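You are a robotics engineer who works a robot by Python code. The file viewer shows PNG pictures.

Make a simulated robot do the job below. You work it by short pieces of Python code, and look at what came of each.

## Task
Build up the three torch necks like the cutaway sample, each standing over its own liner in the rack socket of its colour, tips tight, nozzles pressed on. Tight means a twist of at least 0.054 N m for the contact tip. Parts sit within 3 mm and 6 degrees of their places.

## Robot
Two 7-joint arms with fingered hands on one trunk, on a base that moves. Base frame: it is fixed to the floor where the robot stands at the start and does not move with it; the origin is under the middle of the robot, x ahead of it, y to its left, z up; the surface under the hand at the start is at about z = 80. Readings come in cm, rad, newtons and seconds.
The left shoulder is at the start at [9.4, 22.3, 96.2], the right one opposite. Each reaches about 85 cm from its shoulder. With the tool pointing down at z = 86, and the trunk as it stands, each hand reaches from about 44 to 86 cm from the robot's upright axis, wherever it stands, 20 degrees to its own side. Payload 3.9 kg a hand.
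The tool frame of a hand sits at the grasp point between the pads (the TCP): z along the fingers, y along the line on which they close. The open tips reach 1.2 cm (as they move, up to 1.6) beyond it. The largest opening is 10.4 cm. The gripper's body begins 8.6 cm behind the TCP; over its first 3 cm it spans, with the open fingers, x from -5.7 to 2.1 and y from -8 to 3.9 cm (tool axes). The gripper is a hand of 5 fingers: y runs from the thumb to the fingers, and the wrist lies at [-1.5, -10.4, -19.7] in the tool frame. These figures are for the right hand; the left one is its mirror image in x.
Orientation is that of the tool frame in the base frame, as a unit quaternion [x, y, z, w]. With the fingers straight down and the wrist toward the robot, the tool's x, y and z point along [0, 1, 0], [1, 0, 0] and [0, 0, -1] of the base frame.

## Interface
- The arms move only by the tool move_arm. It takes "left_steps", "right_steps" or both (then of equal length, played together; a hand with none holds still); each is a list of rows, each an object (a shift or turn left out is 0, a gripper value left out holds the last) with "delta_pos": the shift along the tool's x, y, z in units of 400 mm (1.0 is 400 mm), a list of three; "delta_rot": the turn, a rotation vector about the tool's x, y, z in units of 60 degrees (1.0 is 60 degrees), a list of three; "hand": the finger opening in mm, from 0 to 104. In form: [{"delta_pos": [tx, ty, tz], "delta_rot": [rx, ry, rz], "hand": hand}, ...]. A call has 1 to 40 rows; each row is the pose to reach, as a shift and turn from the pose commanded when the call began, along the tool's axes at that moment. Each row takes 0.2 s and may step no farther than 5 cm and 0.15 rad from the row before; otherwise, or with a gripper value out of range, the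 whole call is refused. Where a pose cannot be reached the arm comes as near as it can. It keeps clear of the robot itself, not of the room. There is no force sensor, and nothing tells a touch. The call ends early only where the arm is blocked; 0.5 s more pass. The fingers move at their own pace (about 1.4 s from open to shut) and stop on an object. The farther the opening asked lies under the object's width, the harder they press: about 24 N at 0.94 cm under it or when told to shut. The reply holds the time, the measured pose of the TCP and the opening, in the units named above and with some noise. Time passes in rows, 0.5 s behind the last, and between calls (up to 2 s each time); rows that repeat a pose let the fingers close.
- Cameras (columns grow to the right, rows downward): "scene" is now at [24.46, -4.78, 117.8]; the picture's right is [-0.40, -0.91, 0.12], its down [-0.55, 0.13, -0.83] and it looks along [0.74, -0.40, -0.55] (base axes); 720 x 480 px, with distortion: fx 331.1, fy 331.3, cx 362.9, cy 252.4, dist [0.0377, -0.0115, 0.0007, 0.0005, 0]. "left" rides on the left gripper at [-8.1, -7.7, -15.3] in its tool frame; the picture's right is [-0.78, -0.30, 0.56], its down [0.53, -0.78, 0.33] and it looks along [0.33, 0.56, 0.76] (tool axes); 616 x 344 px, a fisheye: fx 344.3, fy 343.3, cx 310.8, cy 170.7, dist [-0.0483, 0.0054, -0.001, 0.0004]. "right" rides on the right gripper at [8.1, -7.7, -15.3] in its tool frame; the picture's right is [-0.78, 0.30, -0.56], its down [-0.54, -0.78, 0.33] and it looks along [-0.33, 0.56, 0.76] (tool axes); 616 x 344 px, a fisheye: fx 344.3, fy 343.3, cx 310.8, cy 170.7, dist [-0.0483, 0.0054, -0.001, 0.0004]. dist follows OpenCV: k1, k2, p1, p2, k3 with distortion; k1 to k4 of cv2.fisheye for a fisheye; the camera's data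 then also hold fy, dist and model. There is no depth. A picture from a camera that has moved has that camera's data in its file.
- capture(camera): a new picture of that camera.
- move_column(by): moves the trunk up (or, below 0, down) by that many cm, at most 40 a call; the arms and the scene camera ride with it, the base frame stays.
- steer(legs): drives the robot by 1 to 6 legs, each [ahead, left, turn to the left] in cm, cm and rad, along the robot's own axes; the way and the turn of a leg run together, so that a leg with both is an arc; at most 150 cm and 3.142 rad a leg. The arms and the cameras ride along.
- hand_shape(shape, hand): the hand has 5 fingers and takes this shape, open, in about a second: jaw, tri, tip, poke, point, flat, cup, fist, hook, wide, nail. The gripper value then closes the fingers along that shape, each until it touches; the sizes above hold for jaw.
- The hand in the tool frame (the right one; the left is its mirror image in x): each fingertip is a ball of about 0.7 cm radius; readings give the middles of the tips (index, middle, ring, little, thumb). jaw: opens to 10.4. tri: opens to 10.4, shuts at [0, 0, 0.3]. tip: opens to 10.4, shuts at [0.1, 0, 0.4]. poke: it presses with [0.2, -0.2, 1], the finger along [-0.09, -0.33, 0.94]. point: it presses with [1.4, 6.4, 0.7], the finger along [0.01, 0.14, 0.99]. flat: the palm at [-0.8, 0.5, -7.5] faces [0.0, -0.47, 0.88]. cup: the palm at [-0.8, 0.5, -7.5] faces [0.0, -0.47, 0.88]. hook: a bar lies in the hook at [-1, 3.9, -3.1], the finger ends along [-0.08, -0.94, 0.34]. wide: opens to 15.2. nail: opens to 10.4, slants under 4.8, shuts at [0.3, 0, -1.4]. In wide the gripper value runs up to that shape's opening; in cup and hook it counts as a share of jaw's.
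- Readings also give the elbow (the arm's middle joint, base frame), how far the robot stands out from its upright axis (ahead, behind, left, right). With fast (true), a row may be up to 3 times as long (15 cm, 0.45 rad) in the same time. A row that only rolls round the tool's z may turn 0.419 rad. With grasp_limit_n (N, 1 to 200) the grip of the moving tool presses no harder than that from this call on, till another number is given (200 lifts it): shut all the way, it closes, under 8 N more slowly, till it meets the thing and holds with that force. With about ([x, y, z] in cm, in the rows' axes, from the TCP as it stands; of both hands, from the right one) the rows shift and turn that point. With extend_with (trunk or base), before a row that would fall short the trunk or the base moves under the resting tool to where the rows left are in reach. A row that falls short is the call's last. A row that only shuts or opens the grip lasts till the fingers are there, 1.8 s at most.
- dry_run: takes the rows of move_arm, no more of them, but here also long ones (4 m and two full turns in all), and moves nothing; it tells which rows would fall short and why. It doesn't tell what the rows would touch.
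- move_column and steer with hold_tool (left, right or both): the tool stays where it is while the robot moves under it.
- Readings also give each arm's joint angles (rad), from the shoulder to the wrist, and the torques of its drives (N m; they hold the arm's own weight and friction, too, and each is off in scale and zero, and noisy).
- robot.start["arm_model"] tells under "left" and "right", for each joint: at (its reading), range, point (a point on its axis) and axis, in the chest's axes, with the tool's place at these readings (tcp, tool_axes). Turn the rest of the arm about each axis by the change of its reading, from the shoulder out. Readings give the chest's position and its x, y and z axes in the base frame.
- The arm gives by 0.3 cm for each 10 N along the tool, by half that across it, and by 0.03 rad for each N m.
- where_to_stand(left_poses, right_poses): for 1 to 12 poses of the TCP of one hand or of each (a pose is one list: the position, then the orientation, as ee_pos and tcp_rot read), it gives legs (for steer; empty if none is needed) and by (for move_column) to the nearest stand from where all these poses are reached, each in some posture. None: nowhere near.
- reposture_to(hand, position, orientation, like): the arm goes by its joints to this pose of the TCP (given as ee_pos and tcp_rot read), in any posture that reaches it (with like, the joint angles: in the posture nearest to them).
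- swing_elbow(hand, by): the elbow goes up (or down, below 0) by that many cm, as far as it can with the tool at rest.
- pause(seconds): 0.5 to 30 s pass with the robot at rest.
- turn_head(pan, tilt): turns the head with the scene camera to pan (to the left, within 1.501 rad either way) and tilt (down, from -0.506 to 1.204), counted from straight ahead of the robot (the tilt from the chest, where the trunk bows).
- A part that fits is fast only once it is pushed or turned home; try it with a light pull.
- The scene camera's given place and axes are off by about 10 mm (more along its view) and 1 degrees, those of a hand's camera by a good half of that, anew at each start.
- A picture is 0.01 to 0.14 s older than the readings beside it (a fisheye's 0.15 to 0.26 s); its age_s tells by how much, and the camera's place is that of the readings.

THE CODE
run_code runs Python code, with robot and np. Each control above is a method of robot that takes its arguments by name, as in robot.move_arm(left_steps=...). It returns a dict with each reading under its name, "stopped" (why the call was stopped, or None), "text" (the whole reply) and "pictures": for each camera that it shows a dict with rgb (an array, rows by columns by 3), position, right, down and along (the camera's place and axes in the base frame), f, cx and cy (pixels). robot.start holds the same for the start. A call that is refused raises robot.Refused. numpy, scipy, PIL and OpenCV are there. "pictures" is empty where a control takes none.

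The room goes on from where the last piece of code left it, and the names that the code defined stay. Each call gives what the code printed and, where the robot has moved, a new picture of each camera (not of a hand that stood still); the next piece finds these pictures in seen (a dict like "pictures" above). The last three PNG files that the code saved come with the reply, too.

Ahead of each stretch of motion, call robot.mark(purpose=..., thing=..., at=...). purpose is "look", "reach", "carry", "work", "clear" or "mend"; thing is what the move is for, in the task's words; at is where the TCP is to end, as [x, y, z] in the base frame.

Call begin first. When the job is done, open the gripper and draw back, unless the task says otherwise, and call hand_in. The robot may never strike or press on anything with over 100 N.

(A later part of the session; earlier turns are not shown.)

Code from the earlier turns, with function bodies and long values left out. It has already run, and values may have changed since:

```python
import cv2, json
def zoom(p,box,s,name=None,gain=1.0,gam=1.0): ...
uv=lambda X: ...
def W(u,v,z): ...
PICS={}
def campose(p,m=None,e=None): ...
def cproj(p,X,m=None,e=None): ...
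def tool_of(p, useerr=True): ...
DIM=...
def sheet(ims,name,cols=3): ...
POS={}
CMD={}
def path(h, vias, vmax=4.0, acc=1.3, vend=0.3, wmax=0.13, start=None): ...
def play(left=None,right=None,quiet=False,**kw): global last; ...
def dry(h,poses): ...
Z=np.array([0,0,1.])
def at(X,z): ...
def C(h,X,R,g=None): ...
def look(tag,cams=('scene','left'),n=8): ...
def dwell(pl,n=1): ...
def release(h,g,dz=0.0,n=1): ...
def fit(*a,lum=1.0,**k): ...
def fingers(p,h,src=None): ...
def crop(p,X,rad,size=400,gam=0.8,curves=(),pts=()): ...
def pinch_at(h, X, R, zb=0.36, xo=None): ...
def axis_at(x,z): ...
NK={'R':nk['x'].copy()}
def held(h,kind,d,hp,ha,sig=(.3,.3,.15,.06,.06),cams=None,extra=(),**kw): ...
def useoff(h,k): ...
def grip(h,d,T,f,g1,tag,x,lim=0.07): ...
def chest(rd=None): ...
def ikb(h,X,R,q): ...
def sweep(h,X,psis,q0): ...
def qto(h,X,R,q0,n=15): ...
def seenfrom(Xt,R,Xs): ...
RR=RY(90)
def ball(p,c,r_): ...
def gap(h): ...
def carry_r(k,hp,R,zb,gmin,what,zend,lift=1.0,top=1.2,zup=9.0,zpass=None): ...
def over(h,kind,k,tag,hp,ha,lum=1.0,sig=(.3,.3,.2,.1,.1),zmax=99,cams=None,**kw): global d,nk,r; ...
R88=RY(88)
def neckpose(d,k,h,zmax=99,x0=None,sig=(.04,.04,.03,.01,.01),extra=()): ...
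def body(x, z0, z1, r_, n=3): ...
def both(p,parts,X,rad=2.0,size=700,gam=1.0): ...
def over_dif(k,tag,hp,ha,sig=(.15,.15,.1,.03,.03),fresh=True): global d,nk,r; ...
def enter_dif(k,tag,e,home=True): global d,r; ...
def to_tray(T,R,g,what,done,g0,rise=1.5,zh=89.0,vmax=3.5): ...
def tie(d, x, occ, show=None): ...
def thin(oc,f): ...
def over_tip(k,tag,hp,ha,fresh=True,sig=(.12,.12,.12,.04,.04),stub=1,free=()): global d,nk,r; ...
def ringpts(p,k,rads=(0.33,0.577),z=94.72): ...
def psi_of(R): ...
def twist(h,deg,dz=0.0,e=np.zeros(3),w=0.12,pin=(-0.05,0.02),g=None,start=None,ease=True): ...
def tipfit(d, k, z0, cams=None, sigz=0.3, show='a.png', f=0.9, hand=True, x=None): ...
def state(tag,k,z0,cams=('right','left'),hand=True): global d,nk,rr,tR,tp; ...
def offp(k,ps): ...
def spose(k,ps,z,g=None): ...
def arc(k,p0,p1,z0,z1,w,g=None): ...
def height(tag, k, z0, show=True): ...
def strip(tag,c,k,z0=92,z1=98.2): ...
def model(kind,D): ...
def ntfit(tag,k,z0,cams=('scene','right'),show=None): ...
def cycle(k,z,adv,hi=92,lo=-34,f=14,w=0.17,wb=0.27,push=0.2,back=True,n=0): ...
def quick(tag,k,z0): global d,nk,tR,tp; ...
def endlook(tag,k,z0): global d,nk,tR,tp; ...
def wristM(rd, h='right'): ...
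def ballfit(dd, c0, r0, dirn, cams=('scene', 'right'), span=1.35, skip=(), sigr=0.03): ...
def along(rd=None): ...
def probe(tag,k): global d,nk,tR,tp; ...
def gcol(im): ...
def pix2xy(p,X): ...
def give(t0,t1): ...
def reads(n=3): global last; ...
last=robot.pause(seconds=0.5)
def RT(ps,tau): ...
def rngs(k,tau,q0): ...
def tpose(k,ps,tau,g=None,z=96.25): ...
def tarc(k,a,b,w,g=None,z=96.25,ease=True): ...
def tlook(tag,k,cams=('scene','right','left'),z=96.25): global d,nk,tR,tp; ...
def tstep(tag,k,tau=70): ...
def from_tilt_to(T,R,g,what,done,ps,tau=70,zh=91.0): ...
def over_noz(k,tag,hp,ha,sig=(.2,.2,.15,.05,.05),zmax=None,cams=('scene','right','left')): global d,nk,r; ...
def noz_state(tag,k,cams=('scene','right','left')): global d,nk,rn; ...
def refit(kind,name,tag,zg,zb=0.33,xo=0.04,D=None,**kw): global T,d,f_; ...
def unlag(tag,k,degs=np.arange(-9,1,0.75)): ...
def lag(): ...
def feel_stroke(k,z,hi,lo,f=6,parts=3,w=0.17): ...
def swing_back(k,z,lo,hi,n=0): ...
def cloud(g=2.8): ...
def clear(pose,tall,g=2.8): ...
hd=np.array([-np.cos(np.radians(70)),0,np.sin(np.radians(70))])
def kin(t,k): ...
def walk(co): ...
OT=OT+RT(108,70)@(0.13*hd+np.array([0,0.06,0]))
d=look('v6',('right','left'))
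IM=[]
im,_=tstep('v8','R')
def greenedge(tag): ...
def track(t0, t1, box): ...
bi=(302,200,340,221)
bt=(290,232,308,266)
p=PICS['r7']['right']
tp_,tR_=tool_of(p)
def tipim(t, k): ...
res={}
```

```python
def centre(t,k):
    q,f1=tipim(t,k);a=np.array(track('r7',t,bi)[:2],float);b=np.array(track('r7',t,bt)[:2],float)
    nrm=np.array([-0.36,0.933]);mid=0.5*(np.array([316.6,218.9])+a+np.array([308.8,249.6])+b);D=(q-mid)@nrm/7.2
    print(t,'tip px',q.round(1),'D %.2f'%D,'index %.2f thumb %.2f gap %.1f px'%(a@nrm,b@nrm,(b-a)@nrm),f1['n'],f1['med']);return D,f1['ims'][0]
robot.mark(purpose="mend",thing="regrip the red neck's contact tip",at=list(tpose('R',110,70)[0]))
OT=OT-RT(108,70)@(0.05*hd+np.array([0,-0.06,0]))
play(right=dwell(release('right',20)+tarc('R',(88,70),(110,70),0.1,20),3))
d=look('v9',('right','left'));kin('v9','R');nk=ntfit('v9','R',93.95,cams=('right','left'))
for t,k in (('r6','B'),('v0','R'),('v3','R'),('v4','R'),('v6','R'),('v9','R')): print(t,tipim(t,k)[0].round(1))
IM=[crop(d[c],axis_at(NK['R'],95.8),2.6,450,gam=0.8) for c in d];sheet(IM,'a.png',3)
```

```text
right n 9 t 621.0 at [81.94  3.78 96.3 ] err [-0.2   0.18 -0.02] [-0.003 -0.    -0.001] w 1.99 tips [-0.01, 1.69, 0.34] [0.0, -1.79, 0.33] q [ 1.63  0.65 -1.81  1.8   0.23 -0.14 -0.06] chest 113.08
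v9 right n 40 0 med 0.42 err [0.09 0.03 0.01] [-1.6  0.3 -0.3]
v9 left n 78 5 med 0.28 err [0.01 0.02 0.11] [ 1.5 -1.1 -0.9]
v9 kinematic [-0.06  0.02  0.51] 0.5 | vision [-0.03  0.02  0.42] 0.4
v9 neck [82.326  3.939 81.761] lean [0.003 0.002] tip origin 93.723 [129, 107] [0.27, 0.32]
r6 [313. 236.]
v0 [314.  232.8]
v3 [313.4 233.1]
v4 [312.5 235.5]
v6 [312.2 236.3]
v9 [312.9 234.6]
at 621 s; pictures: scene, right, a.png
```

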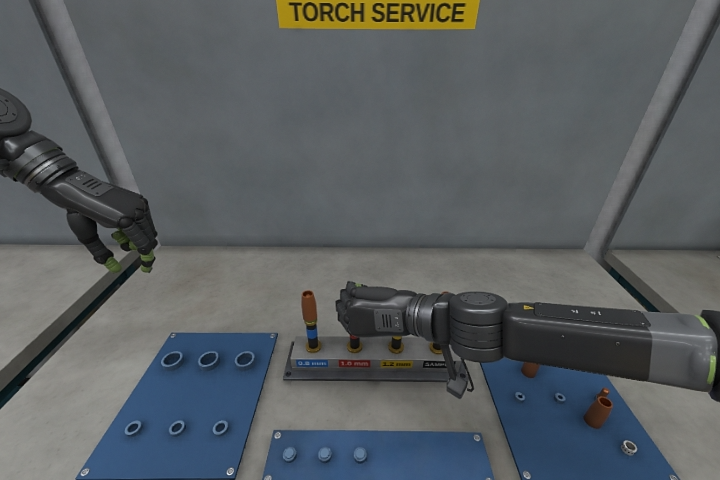

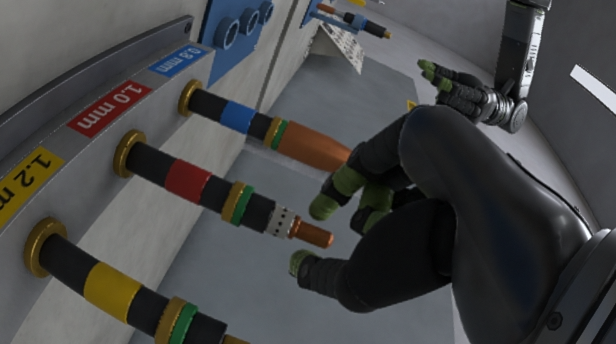

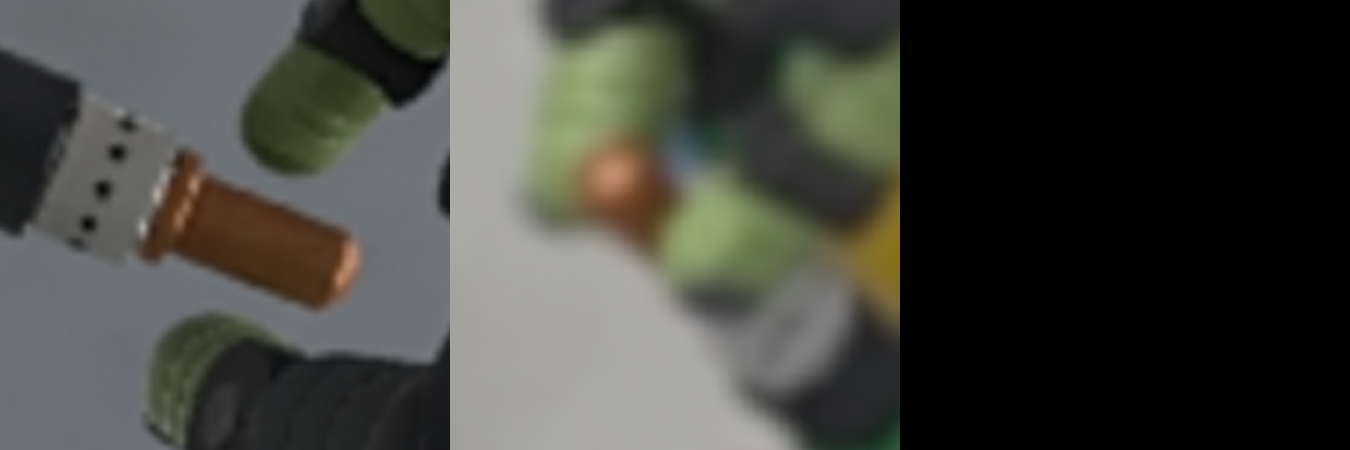

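```python
OT=OT-RT(110,70)@(0.10*hd+np.array([0,0.0,0]))
play(right=[tpose('R',110,70),tpose('R',110,70),tpose('R',110,70,0),tpose('R',110,70)],grasp_limit_n=6)
IM=[];im,_=tstep('v10','R');IM.append(im);kin('v10','R');D_,im=centre('v10','R');IM.append(cv2.resize(im,(450,450)))
sheet(IM,'a.png',3)
```

```text
right n 4 t 622.9 at [82.18  3.9  96.33] err [-0.05  0.27  0.01] [-0.003 -0.    -0.001] w 0.58 tips [-0.01, 1.01, 0.45] [-0.02, -1.09, 0.23] q [ 1.64  0.65 -1.81  1.8   0.24 -0.14 -0.05] chest 113.08
v10 right n 44 0 med 0.48 err [-0.03  0.03  0.01] [-1.1  0.8 -0.6]
v10 left n 79 5 med 0.30 err [0.02 0.02 0.11] [ 1.7 -1.  -1. ]
v10 neck [82.361  3.956 81.761] lean [-0.008 -0.003] tip origin 94.061 [113, 94] [0.27, 0.34]
off [-0.124  0.281  0.061] tip in hand [ 0.079 -0.047  0.168] tips [-0.01, 1.01, 0.45] [-0.02, -1.09, 0.23] M [-0.329 -1.464  1.178]
   along the lag line: index 0.43 thumb 0.22 tip 0.13 gap 2.10 psi 110 along 0.349 lean [-0.008 -0.003]
v10 kinematic [ 0.08 -0.01  0.22] 0.18 | vision [ 0.06 -0.04  0.22] 0.19
v10 tip px [313.4 233.5] D -0.07 index -2.25 thumb 1.36 gap 3.6 px [7] [0.18]
at 623 s; pictures: scene, right, a.png
```

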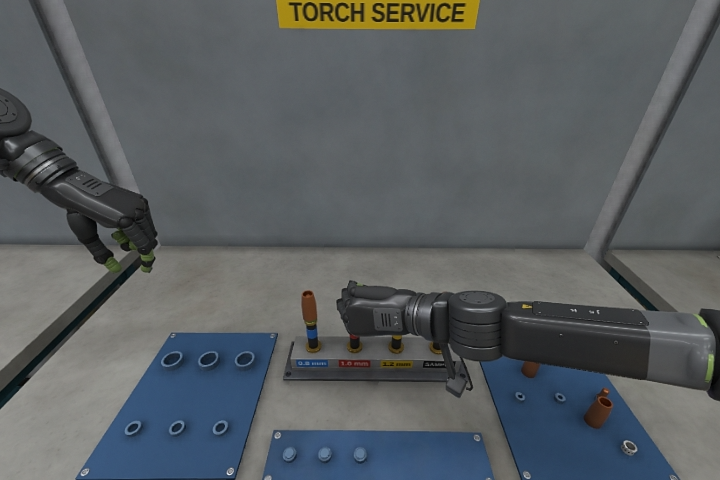

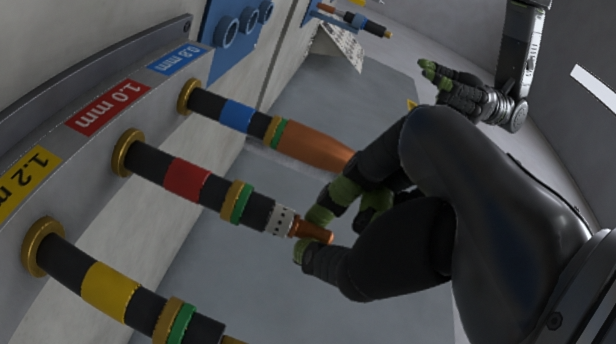

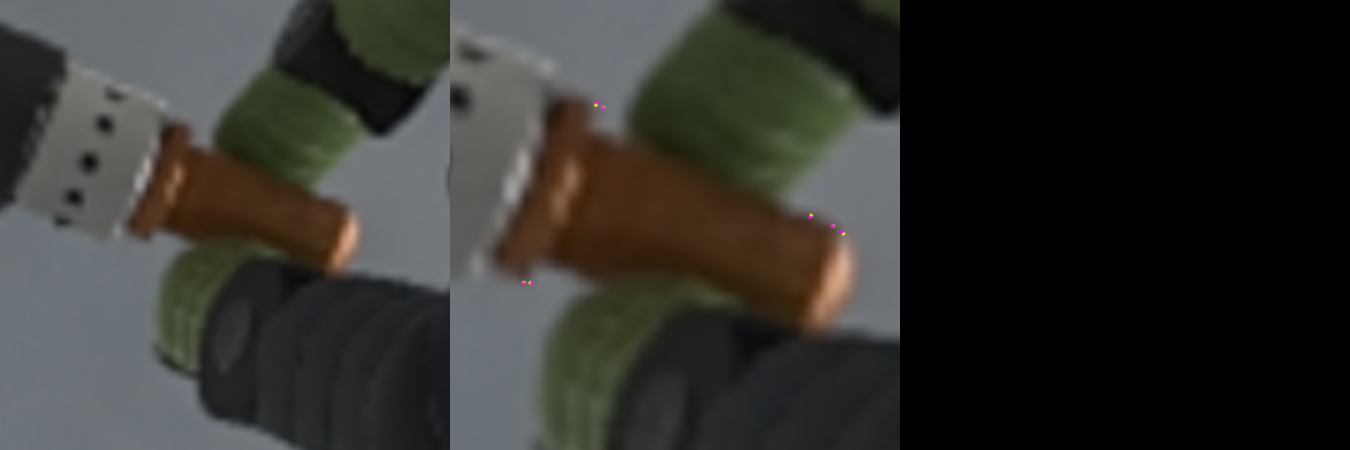

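```python
robot.mark(purpose="work",thing="tighten the red neck's contact tip",at=list(tpose('R',58,70)[0]))
play(right=[tpose('R',110,70,0)]+[tpose('R',110,70)]*2,grasp_limit_n=20)
IM=[];im,_=tstep('v11','R');IM.append(im);D_,im=centre('v11','R');IM.append(cv2.resize(im,(450,450)))
sheet(IM,'a.png',3)
```

```text
right n 3 t 623.7 at [82.19  3.91 96.29] err [-0.04  0.27 -0.03] [-0.002  0.    -0.003] w 0.56 tips [0.12, 0.93, 0.4] [-0.02, -1.02, 0.21] q [ 1.63  0.65 -1.81  1.8   0.24 -0.14 -0.05] chest 113.08
v11 right n 45 0 med 0.46 err [-0.07  0.06  0.06] [-0.4  0.1  0.1]
v11 left n 78 5 med 0.30 err [-0.    0.04  0.12] [ 1.6 -1.  -0.9]
v11 neck [82.343  3.913 81.781] lean [-0.016  0.005] tip origin 94.257 [110, 94] [0.22, 0.31]
off [-0.163  0.315  0.084] tip in hand [0.124 0.014 0.11 ] tips [0.12, 0.93, 0.4] [-0.02, -1.02, 0.21] M [-0.248 -1.356  1.059]
   along the lag line: index 0.33 thumb 0.20 tip 0.06 gap 1.95 psi 110 along 0.299 lean [-0.016  0.005]
v11 tip px [313.2 231.8] D -0.10 index -2.36 thumb -1.14 gap 1.2 px [7] [0.37]
at 624 s; pictures: scene, a.png
```

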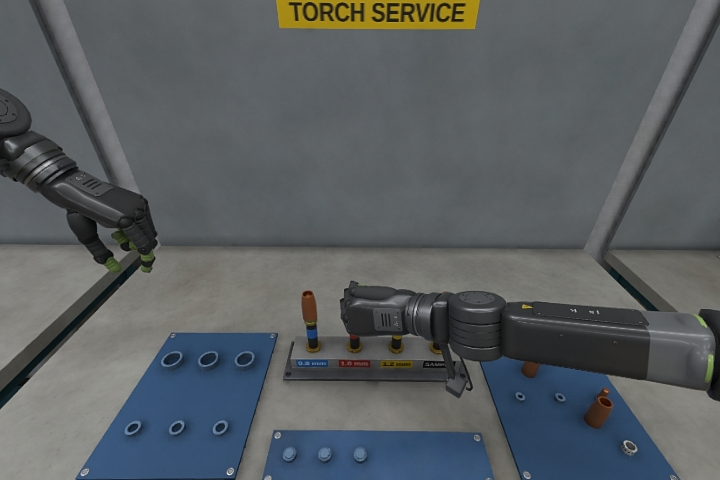

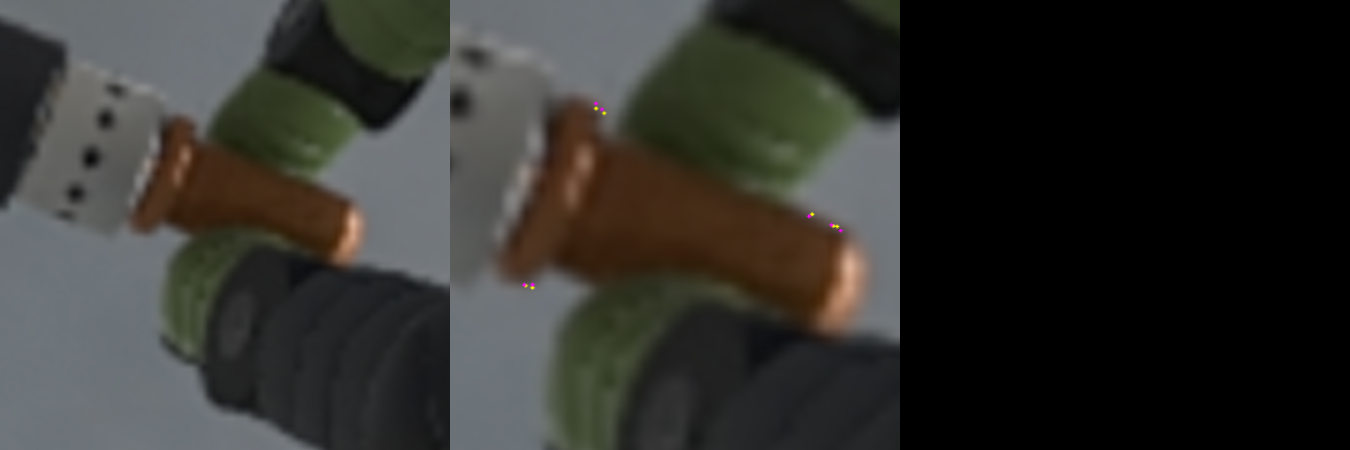

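```python
play(right=dwell([(p_,R_,0) for p_,R_,_ in tarc('R',(110,70),(88,70),0.1)],2),grasp_limit_n=22)
IM=[];im,_=tstep('v12','R');IM.append(im);D_,im=centre('v12','R');IM.append(cv2.resize(im,(450,450)))
sheet(IM,'a.png',3)
```

```text
right n 7 t 625.2 at [82.48  3.95 96.46] err [0.27 0.17 0.14] [-0.001 -0.001 -0.008] w 0.6 tips [0.19, 0.4, 0.26] [0.06, -0.22, 0.03] q [ 1.48  0.54 -1.64  1.91  0.11 -0.76  0.07] chest 113.28
v12 right n 33 0 med 0.51 err [ 0.05 -0.05  0.17] [-3.9  1.2  2.6]
v12 left n 77 5 med 0.28 err [ 0.05  0.01 -0.  ] [ 0.5 -0.4 -0.1]
v12 neck [82.304  3.916 81.841] lean [-0.041  0.012] tip origin 93.950 [99, 93] [0.27, 0.33]
off [0.279 0.186 0.185] tip in hand [ 0.507  0.098 -0.646] tips [0.19, 0.4, 0.26] [0.06, -0.22, 0.03] M [-1.035 -0.615  0.714]
   along the lag line: index 0.18 thumb 0.01 tip -0.78 gap 0.62 psi 88 along 0.281 lean [-0.041  0.012]
v12 tip px [312.5 234.8] D 0.71 index 0.56 thumb -9.66 gap -10.2 px [0] [None]
at 625 s; pictures: scene, right, a.png
```

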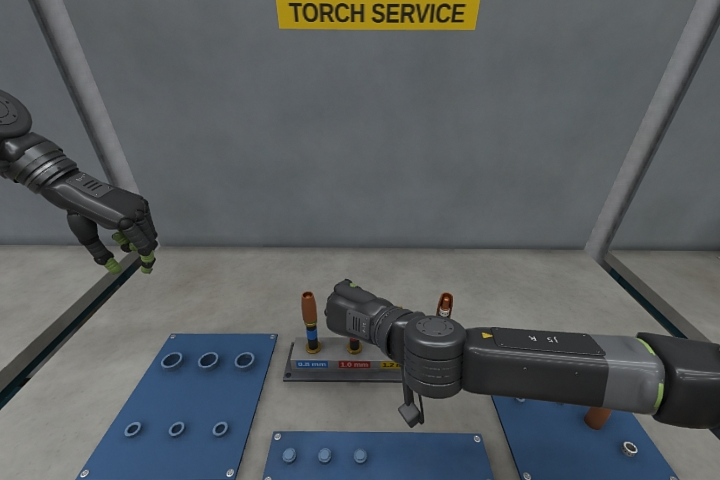

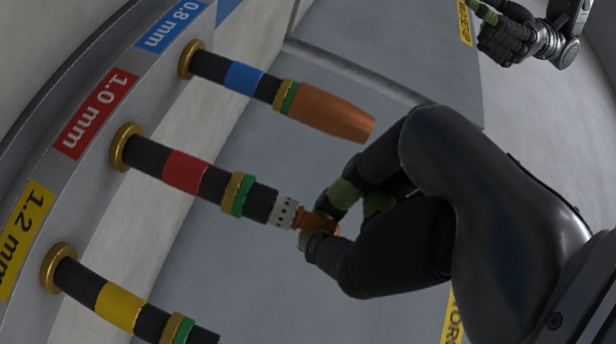

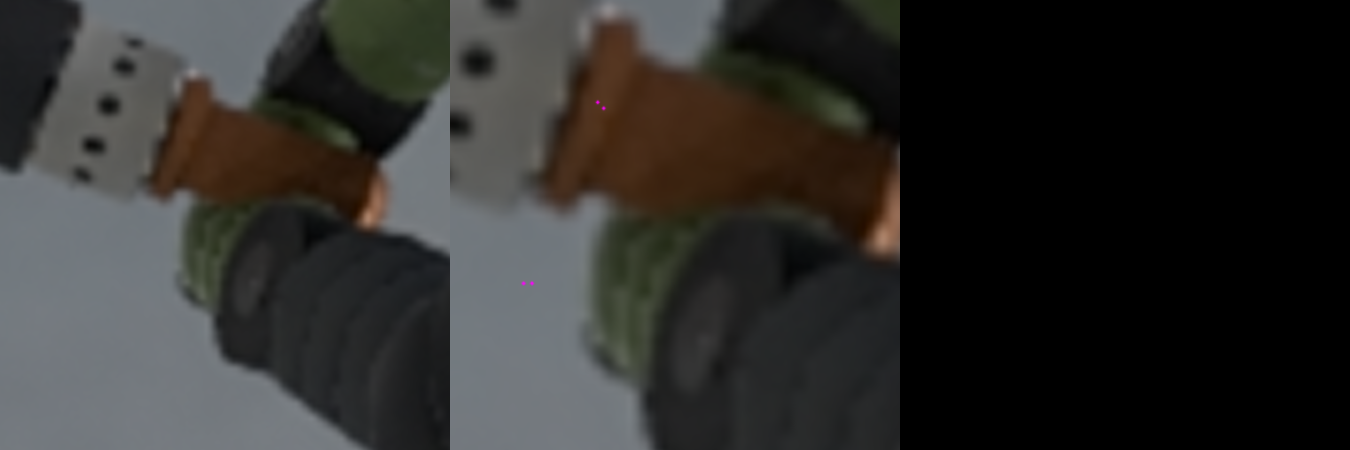

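```python
robot.mark(purpose="mend",thing="regrip the red neck's contact tip",at=list(tpose('R',108,70)[0]))
play(right=dwell(release('right',20)+tarc('R',(88,70),(108,70),0.1,20),3))
d=look('v13',('right','left'),n=12);kin('v13','R');nk=ntfit('v13','R',93.95,cams=('right','left'));print(tipim('v13','R')[0])
IM=[crop(d[c],axis_at(NK['R'],95.8),2.6,450,gam=0.8) for c in d];sheet(IM,'a.png',3)
```

```text
right n 9 t 628.0 at [82.05  3.84 96.41] err [-0.18  0.19  0.09] [-0.001  0.002 -0.001] w 2.09 tips [0.05, 1.71, 0.37] [-0.08, -1.84, 0.28] q [ 1.6   0.65 -1.78  1.81  0.24 -0.2  -0.06] chest 113.23
v13 right n 47 0 med 0.50 err [-0.07  0.08  0.03] [-0.2  0.3 -0.3]
v13 left n 78 5 med 0.29 err [-0.    0.    0.05] [ 0.7  0.6 -1.1]
v13 kinematic [0.04 0.08 0.29] 0.26 | vision [ 0.04 -0.01  0.34] 0.3
v13 neck [82.295  3.954 81.759] lean [-0.001  0.001] tip origin 94.081 [140, 100] [0.28, 0.33]
[313.721 233.515]
at 628 s; pictures: scene, right, a.png
```

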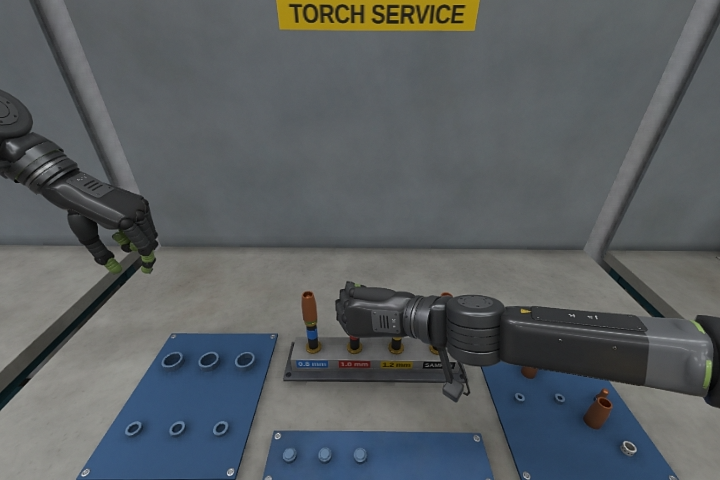

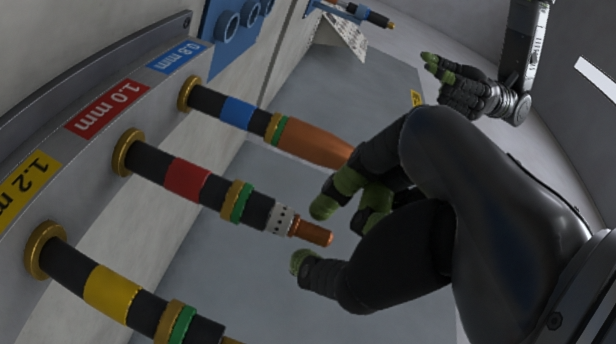

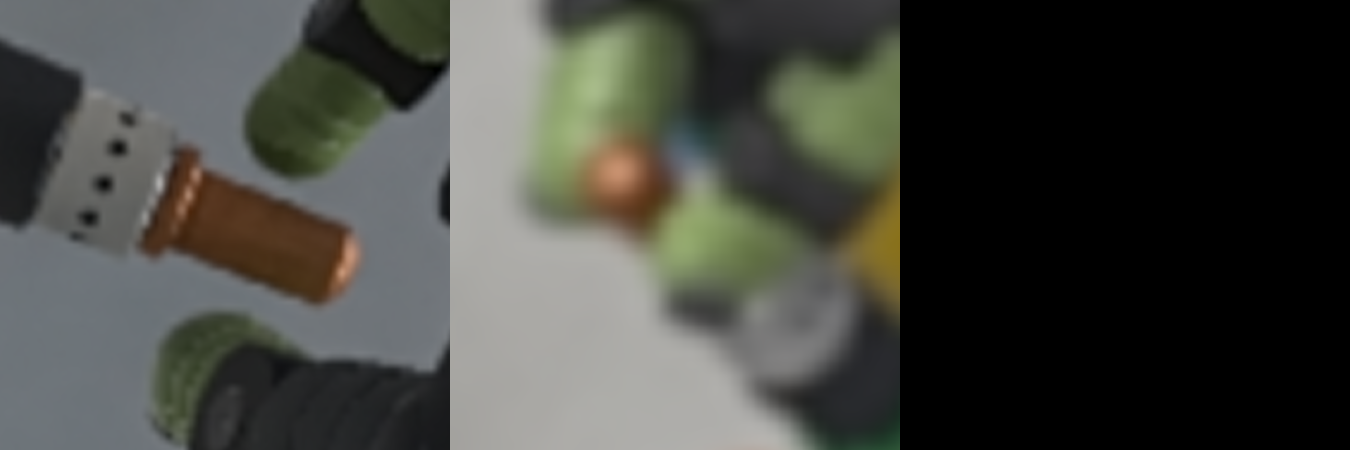

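```python
play(right=[tpose('R',108,70,0),tpose('R',108,70)],grasp_limit_n=6)
IM=[];im,_=tstep('v14','R');IM.append(im);kin('v14','R');D_,im=centre('v14','R');IM.append(cv2.resize(im,(450,450)))
sheet(IM,'a.png',3)
```

```text
right n 2 t 629.7 at [82.03  3.87 96.42] err [-0.19  0.22  0.1 ] [-0.001  0.002 -0.001] w 0.79 tips [0.12, 0.9, 0.45] [-0.02, -1.16, 0.2] q [ 1.6   0.65 -1.78  1.81  0.24 -0.2  -0.06] chest 113.23
v14 right n 45 0 med 0.48 err [-0.05  0.1   0.02] [ 0.   0.2 -0.2]
v14 left n 78 5 med 0.29 err [0.   0.01 0.04] [ 0.8  0.5 -1. ]
v14 neck [82.31   3.984 81.771] lean [-0.005 -0.009] tip origin 94.058 [109, 92] [0.3, 0.33]
off [-0.212  0.257  0.09 ] tip in hand [ 0.081 -0.114  0.248] tips [0.12, 0.9, 0.45] [-0.02, -1.16, 0.2] M [-0.217 -1.278  1.038]
   along the lag line: index 0.38 thumb 0.19 tip 0.20 gap 2.06 psi 108 along 0.318 lean [-0.005 -0.009]
v14 kinematic [0.05 0.05 0.3 ] 0.27 | vision [ 0.05 -0.05  0.32] 0.28
v14 tip px [312.3 234.7] D 0.05 index -2.06 thumb 2.37 gap 4.4 px [8] [0.12]
at 630 s; pictures: scene, right, a.png
```

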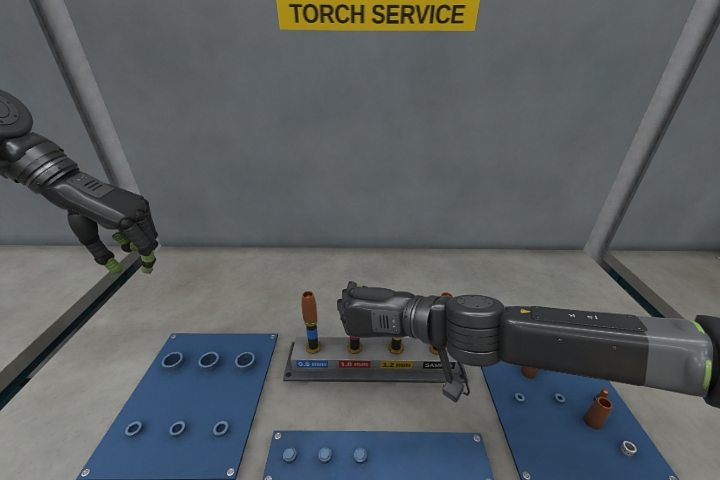

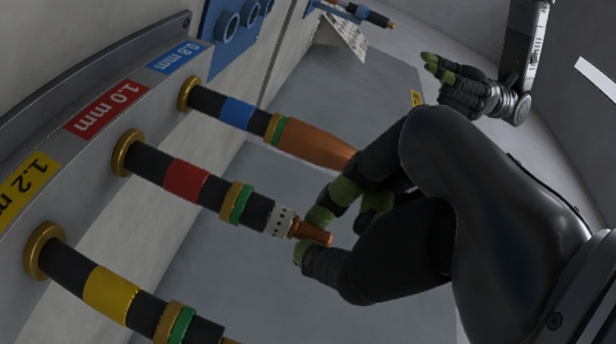

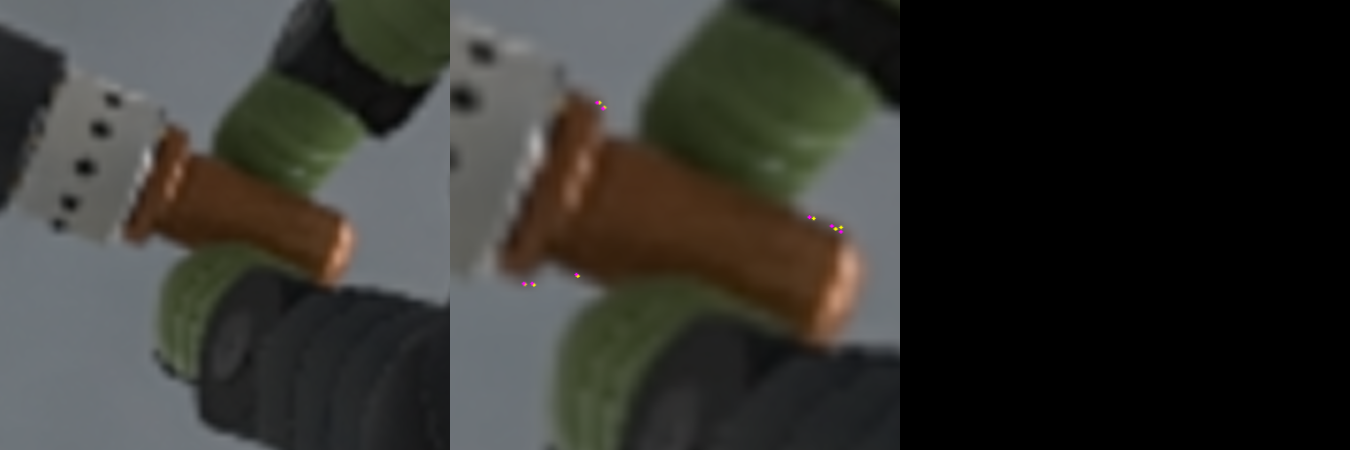

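```python
robot.mark(purpose="work",thing="tighten the red neck's contact tip",at=list(tpose('R',58,70)[0]))
def tighten(k,tag,seq,f=23,Dlim=(-0.12,0.27)):
    IM=[]
    for i in range(len(seq)-1):
        pl=[tpose(k,seq[0],70,0),tpose(k,seq[0],70)] if seq[i]==seq[i+1] else tarc(k,(seq[i],70),(seq[i+1],70),0.1,ease=False)
        play(right=dwell(pl,1),grasp_limit_n=f,quiet=True)
        t=tag+'_%d'%i;im,e_=tstep(t,k);D_,im2=centre(t,k);IM.append(cv2.resize(im,(360,360)))
        if not Dlim[0]<D_<Dlim[1] or gap('right')<1.6 or last['stopped']: print('halt at',seq[i+1]);break
    sheet(IM,'a.png',4);return seq[i+1]
psn=tighten('R','w0',[108,108,98,88])
```

```text
w0_0 right n 45 0 med 0.44 err [-0.05  0.11  0.03] [ 0.3  0.6 -0.7]
w0_0 left n 79 5 med 0.29 err [0.   0.   0.04] [ 0.7  0.6 -1.2]
w0_0 neck [82.322  3.967 81.777] lean [-0.014 -0.007] tip origin 94.038 [112, 93] [0.26, 0.3]
off [-0.188  0.246  0.098] tip in hand [ 0.132 -0.049  0.13 ] tips [0.12, 0.9, 0.45] [0.04, -1.02, 0.11] M [-0.263 -1.192  0.986]
   along the lag line: index 0.38 thumb 0.09 tip 0.08 gap 1.92 psi 108 along 0.308 lean [-0.014 -0.007]
w0_0 tip px [313.7 233.3] D -0.03 index -1.11 thumb -0.86 gap 0.3 px [7] [0.2]
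w0_1 right n 36 0 med 1.45 err [ 0.07 -0.03  0.11] [-9.7  7.8  9. ]
w0_1 left n 78 5 med 0.29 err [-0.01  0.01  0.06] [ 0.6  0.4 -1.3]
w0_1 neck [82.308  3.98  81.817] lean [-0.018  0.005] tip origin 93.982 [111, 93] [0.26, 0.27]
off [-0.215  0.426  0.106] tip in hand [ 0.157 -0.097  0.09 ] tips [0.16, 0.81, 0.42] [-0.02, -1.02, 0.18] M [-0.231 -1.185  0.993]
   along the lag line: index 0.34 thumb 0.18 tip 0.03 gap 1.83 psi 99 along 0.320 lean [-0.018  0.005]
w0_1 tip px [313.6 233.6] D -0.06 index -0.83 thumb -0.23 gap 0.6 px [7] [0.24]
w0_2 right n 33 0 med 1.31 err [ 0.02 -0.03  0.18] [-11.3   6.4   8.9]
w0_2 left n 77 5 med 0.28 err [ 0.   -0.    0.07] [ 0.4  0.3 -1.5]
w0_2 neck [82.354  3.904 81.785] lean [-0.016  0.004] tip origin 93.945 [96, 92] [0.33, 0.28]
off [-0.29   0.28   0.176] tip in hand [ 0.164 -0.095  0.272] tips [0.12, 0.81, 0.34] [-0.03, -1.2, 0.16] M [-0.223 -1.094  0.912]
   along the lag line: index 0.28 thumb 0.16 tip 0.20 gap 2.01 psi 89 along 0.290 lean [-0.016  0.004]
w0_2 tip px [312.5 234.4] D 0.04 index -0.57 thumb 0.39 gap 1.0 px [7] [0.36]
at 632 s; pictures: scene, right, a.png
```

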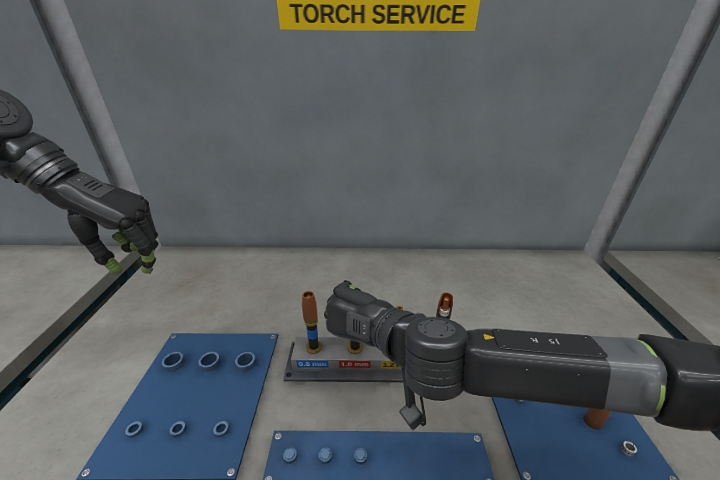

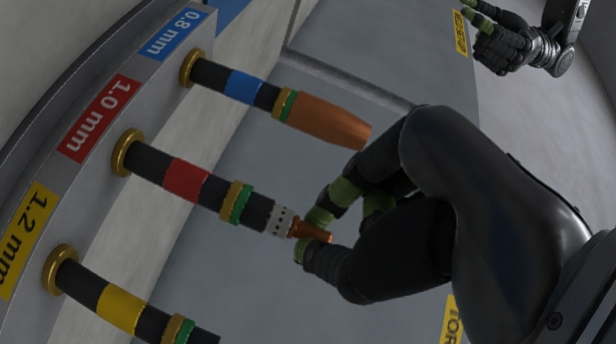

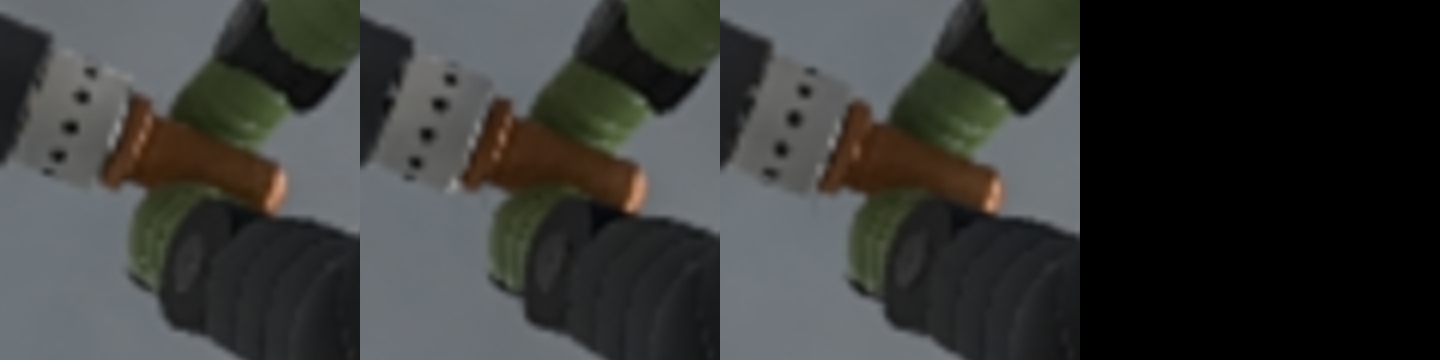

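```python
psn=tighten('R','w1',[88,77,67,59])
```

```text
w1_0 right n 16 0 med 1.84 err [-0.13 -0.1   0.09] [-2.1  0.8  1.3]
w1_0 left n 74 5 med 0.27 err [-0.02  0.01  0.08] [ 0.4  0.3 -1. ]
w1_0 neck [82.371  3.871 81.818] lean [-0.02   0.001] tip origin 93.862 [101, 94] [0.31, 0.4]
off [-0.357  0.222  0.187] tip in hand [ 0.156 -0.14   0.326] tips [0.11, 0.73, 0.31] [-0.02, -1.18, 0.36] M [-0.177 -0.74   0.695]
   along the lag line: index 0.25 thumb 0.35 tip 0.25 gap 1.91 psi 77 along 0.264 lean [-0.02   0.001]
w1_0 tip px [312.  235.4] D 0.08 index -0.34 thumb 1.79 gap 2.1 px [5] [0.16]
w1_1 right n 35 0 med 0.73 err [-0.01  0.13 -0.02] [0.8 0.7 0.8]
w1_1 left n 72 5 med 0.28 err [-0.01  0.07 -0.01] [ 1.1  0.4 -0.4]
w1_1 neck [82.282  3.955 81.793] lean [-0.014  0.006] tip origin 93.885 [100, 97] [0.2, 0.31]
off [-0.196  0.403  0.072] tip in hand [ 0.09  -0.236  0.166] tips [0.17, 0.67, 0.3] [0.02, -1.11, 0.17] M [-0.258 -0.679  0.625]
   along the lag line: index 0.22 thumb 0.15 tip 0.13 gap 1.78 psi 67 along 0.224 lean [-0.014  0.006]
w1_1 tip px [311.5 235.8] D 0.10 index 0.03 thumb 2.33 gap 2.3 px [7] [0.17]
w1_2 right n 34 0 med 0.52 err [-0.1   0.06  0.03] [0.1 1.  0.8]
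w1_2 left n 72 5 med 0.29 err [-0.01  0.06  0.04] [ 0.8  0.3 -0.7]
w1_2 neck [82.296  3.955 81.796] lean [-0.018  0.015] tip origin 94.217 [109, 102] [0.23, 0.35]
off [-0.109  0.348  0.072] tip in hand [ 0.15  -0.192  0.003] tips [0.17, 0.67, 0.3] [0.02, -1.11, 0.17] M [-0.144 -0.668  0.566]
   along the lag line: index 0.22 thumb 0.15 tip -0.05 gap 1.78 psi 59 along 0.185 lean [-0.018  0.015]
w1_2 tip px [312.8 234.3] D -0.07 index -0.33 thumb 1.34 gap 1.7 px [5] [0.23]
at 635 s; pictures: scene, right, a.png
```

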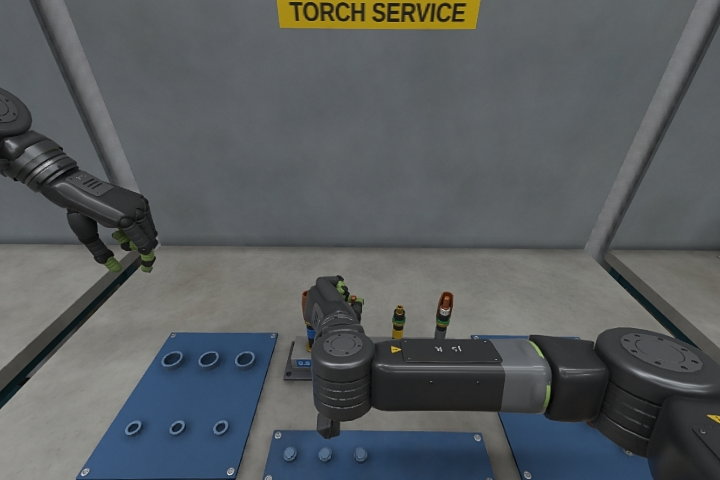

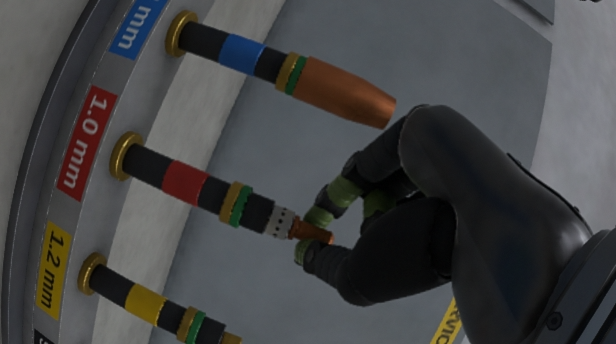

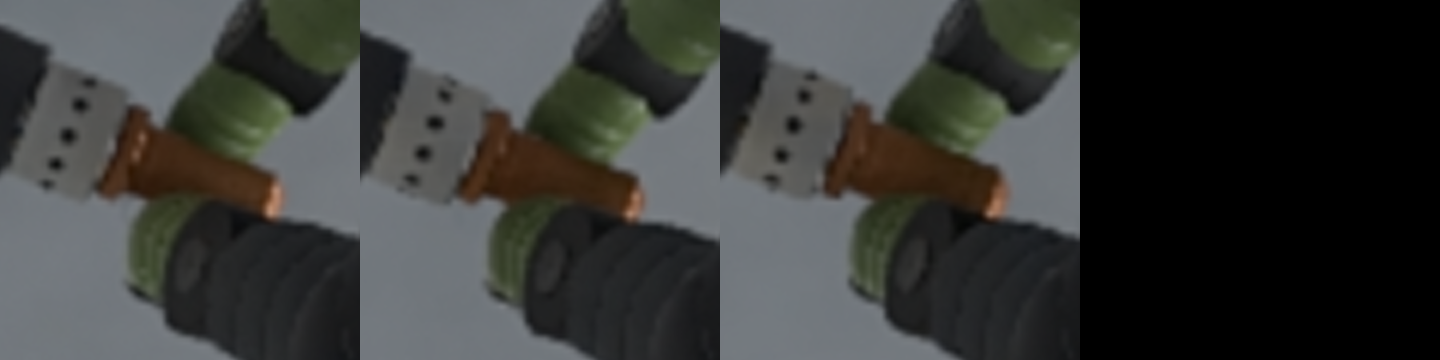

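```python
def out_of_tilt(T,g,ps,zh=91.0):
    h='right';p0,R0=CMD[h];useoff(h,'front');s=uv(p0);t=uv(T)
    vias=[(p0+W(-2.2,-0.5,1.0),RT(ps+6,66),None),(W(76,s[1]-3,100.5),RT(ps+18,48),g),C(h,W(min(73.5,t[0]+1),max(t[1]+9,-20),101),RR,g),C(h,at(T,zh),RR,g),C(h,T+2*Z,RR,g),C(h,T,RR,g)]
    return dwell(path(h,vias,vmax=3.5,vend=0.2),3)
T=pinch_at('right',POS['noz2']+4.25*Z,RR,0.38,0.04)
pl=out_of_tilt(T,36,59);tall={'B':97.7,'Y':94.7,'S':97.7}
print(len(pl),[min(clear(p_,tall,2.2 if i<4 else 3.6)) for i,p_ in enumerate(pl[:14])],clear(CMD['right'],tall,2.2));dry('right',pl)
```

```text
25 [1.8, 3.2, 5.1, 7.1, 7.9, 8.5, 9.1, 8.7, 8.5, 8.7, 9.1, 10.5, 12.3, 14.1] [1.2, 5.1, 12.3]
every row is in reach
right fingertips at the last pose, as now bent (base frame): [[50.2, -61.0, 84.7], [50.8, -62.2, 90.9], [52.3, -63.1, 91.5], [53.3, -63.6, 92.0], [49.7, -62.7, 84.8]]
at 635 s; pictures: scene
```

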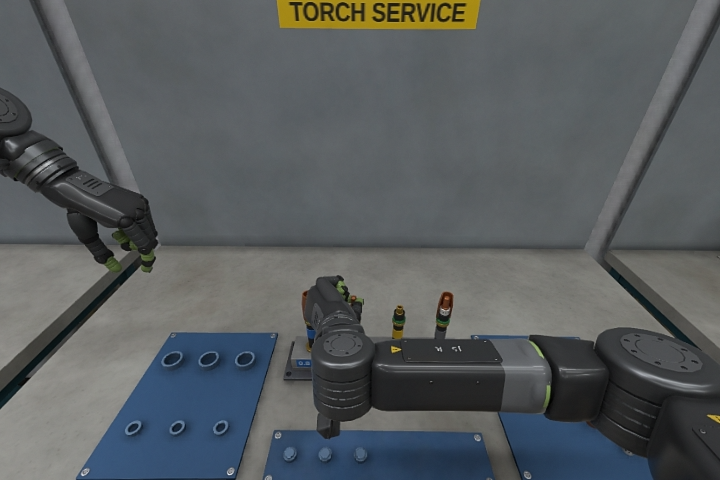

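```python
def clear2(pose,k,g):
    P=cloud(g);X=pose[0]+OT+P[:,:3]@pose[1].T;rr_=np.linalg.norm(X[:,:2]-NK[k][:2],axis=1)-0.5;dz=X[:,2]-97.3
    return round(float((np.where((rr_>0)&(dz>0),np.hypot(rr_,dz),np.maximum(rr_,dz))-P[:,3]).min()),1)
def out_of_tilt(T,g,ps,zh=91.0):
    h='right';p0,R0=CMD[h];useoff(h,'front');s=uv(p0);t=uv(T);bk=-(R0@hd)
    vias=[(p0+1.5*bk+1.3*Z,RT(ps+3,68),None),(p0+2*bk+W(-3,-1.5,3),RT(ps+14,55),g),C(h,W(min(73.5,t[0]+1),max(t[1]+12,-18),101),RR,g),C(h,at(T,zh),RR,g),C(h,T+2*Z,RR,g),C(h,T,RR,g)]
    return dwell(path(h,vias,vmax=3.5,vend=0.2),3)
pl=out_of_tilt(T,36,59)
cl=[(min(clear(p_,tall,2.2 if i<3 else 3.6)),clear2(p_,'R',2.2)) for i,p_ in enumerate(pl[:12])];print(len(pl),cl)
if min(c_[0] for c_ in cl)>0.9 and min(c_[1] for c_ in cl)>0.3:
    robot.mark(purpose="clear",thing="red neck's contact tip",at=list(pl[2][0]));play(right=release('right',22),quiet=True)
    robot.mark(purpose="reach",thing="nozzle for the red neck",at=list(T));play(right=pl)
    refit('noz','noz2','x1',4.25,zb=0.38)
```

```text
26 [(1.3, 0.6), (2.2, 1.4), (3.9, 2.2), (5.1, 3.4), (6.9, 4.7), (8.0, 6.0), (8.5, 7.7), (8.7, 9.9), (8.4, 12.5), (8.7, 15.1), (8.8, 17.8), (9.7, 20.5)]
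right n 26 t 642.4 at [ 70.66 -36.31  84.97] err [-0.08  0.28  0.04] [-0.001 -0.004  0.003] w 3.71 tips [-0.03, 2.5, 0.32] [0.0, -2.65, 0.28] q [ 1.2   1.15 -1.18  1.32  2.05 -1.44 -1.49] chest 113.01
x1 scene n 106 8 med 0.24 err [-0.01 -0.03 -0.01] [-0.  -0.3 -0.3]
x1 right n 47 3 med 0.28 err [ 0.07 -0.06 -0.07] [ 0.9  0.2 -0.3]
noz2 [ 70.547 -36.305  80.475] was [ 70.608 -36.372  80.48 ] [71, 65] [0.22, 0.13] tcp [ 70.659 -36.422  85.047] off [-0.089  0.171  0.117]
correction [-0.071  0.117  0.063]
at 642 s; pictures: scene, right, a.png
```

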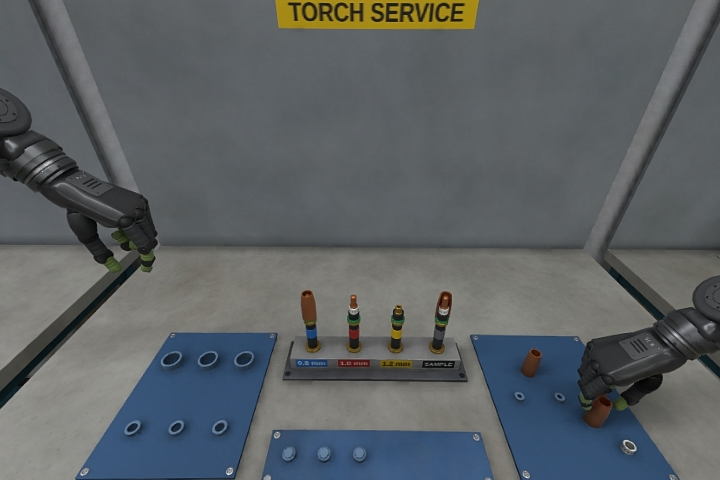

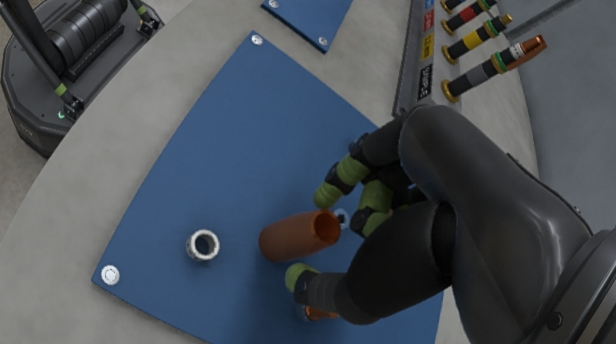

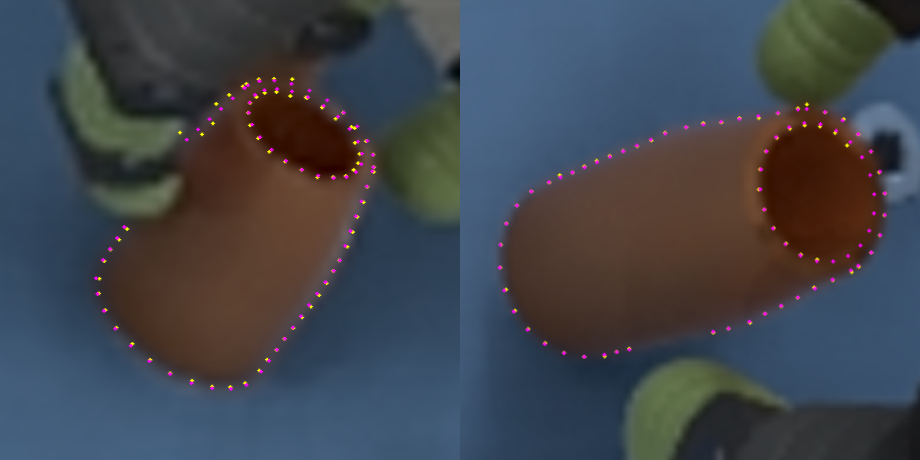

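```python
d,hp,ha=grip('right',d,T,12,30,'x2',np.r_[POS['noz2'],0,0])
r=held('right','noz',d,hp,ha,sig=(.2,.2,.1,.05,.05),rngs=(4,3,2,1.5));print(gap('right'));sheet(r['ims'],'a.png',2)
```

```text
right n 2 t 644.2 at [ 70.68 -36.27  85.14] err [0.   0.21 0.15] [ 0.001 -0.004  0.003] w 1.79 tips [0.11, 1.47, 0.35] [-0.02, -1.69, 0.37] q [ 1.2   1.15 -1.17  1.32  2.05 -1.44 -1.49] chest 113.01
x2 scene n 103 8 med 0.24 err [-0.   -0.02 -0.02] [-0.1 -0.2 -0.3]
x2 right n 47 3 med 0.26 err [ 0.12  0.1  -0.04] [ 0.4 -0.6 -1.8]
in hand [ 0.13  -0.07   4.593] [-0.003  0.001 -1.   ] [0.11, 1.47, 0.35] [-0.02, -1.69, 0.37]
noz at [ 70.515 -36.328  80.473] lean [-0.004 -0.007] in hand [ 0.163 -0.093  4.6  ] [ 0.001 -0.006 -1.   ] n [51, 46] [0.2, 0.12] sd [0.008 0.007 0.012 0.002 0.002]
3.16
at 644 s; pictures: scene, right, a.png
```

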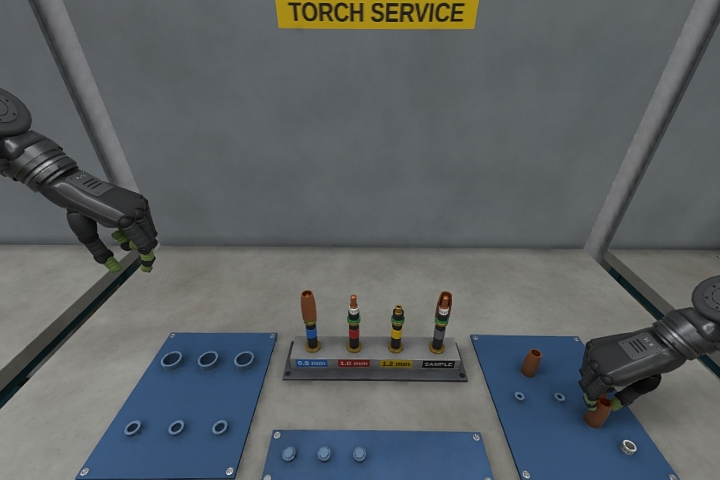

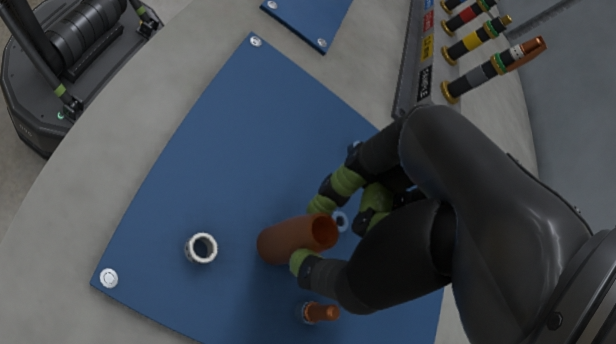

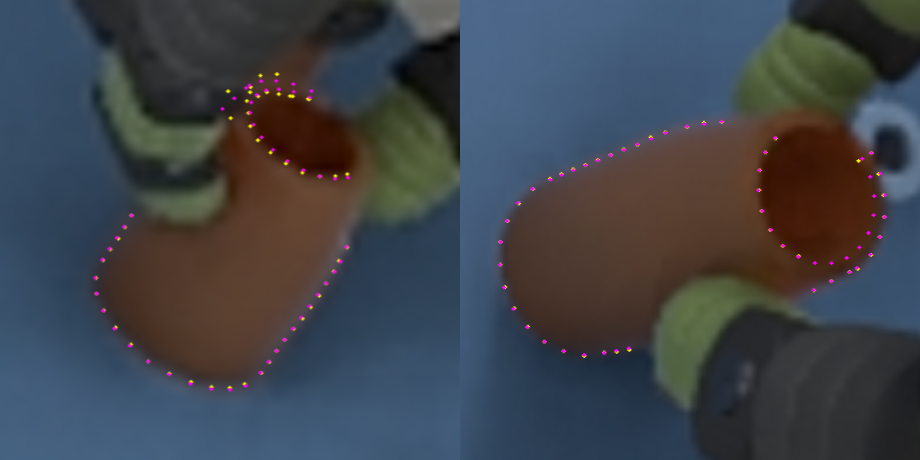

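```python
hp,ha=r['hp']+[0,0,0.08],r['ha']
if carry_r('R',hp,R88,97.7,2.5,'nozzle for the red neck',92.15,lift=1.0,top=1.1,zup=12):
    rd0=last;over_noz('R','x3',hp,ha,cams=('scene','right'))
```

```text
right n 2 t 645.1 at [ 70.7  -36.28  86.11] err [0.02 0.19 0.12] [-0.002 -0.002  0.003] w 1.88 tips [0.01, 1.55, 0.35] [-0.02, -1.69, 0.37] q [ 1.22  1.15 -1.16  1.33  2.04 -1.45 -1.48] chest 113.01
right n 24 t 650.8 at [ 82.31   3.96 102.41] err [-0.26  0.21  0.2 ] [-0.002  0.002  0.001] w 1.88 tips [0.01, 1.55, 0.35] [-0.02, -1.69, 0.37] q [ 1.66  0.2  -1.23  0.94  1.83 -1.4  -0.78] chest 113.23
x3 scene n 111 6 med 0.27 err [-0.   -0.03 -0.01] [ 0.1 -0.2 -0.2]
x3 right n 55 3 med 0.28 err [ 0.08  0.01 -0.04] [-0.9 -1.2 -0.4]
noz at [82.287  3.974 97.685] lean [-0.011 -0.004] in hand [ 0.037 -0.063  4.685] [ 0.01  -0.007 -1.   ] n [66, 43] [0.19, 0.1] sd [0.013 0.007 0.017 0.002 0.003]
neck R [82.316  3.954 81.722] lean [-0.006 -0.002] top [82.242  3.929] [109, 97] [0.18, 0.3]
off [0.062 0.051] F [0. 0. 0.]
at 651 s; pictures: scene, right, a.png
```

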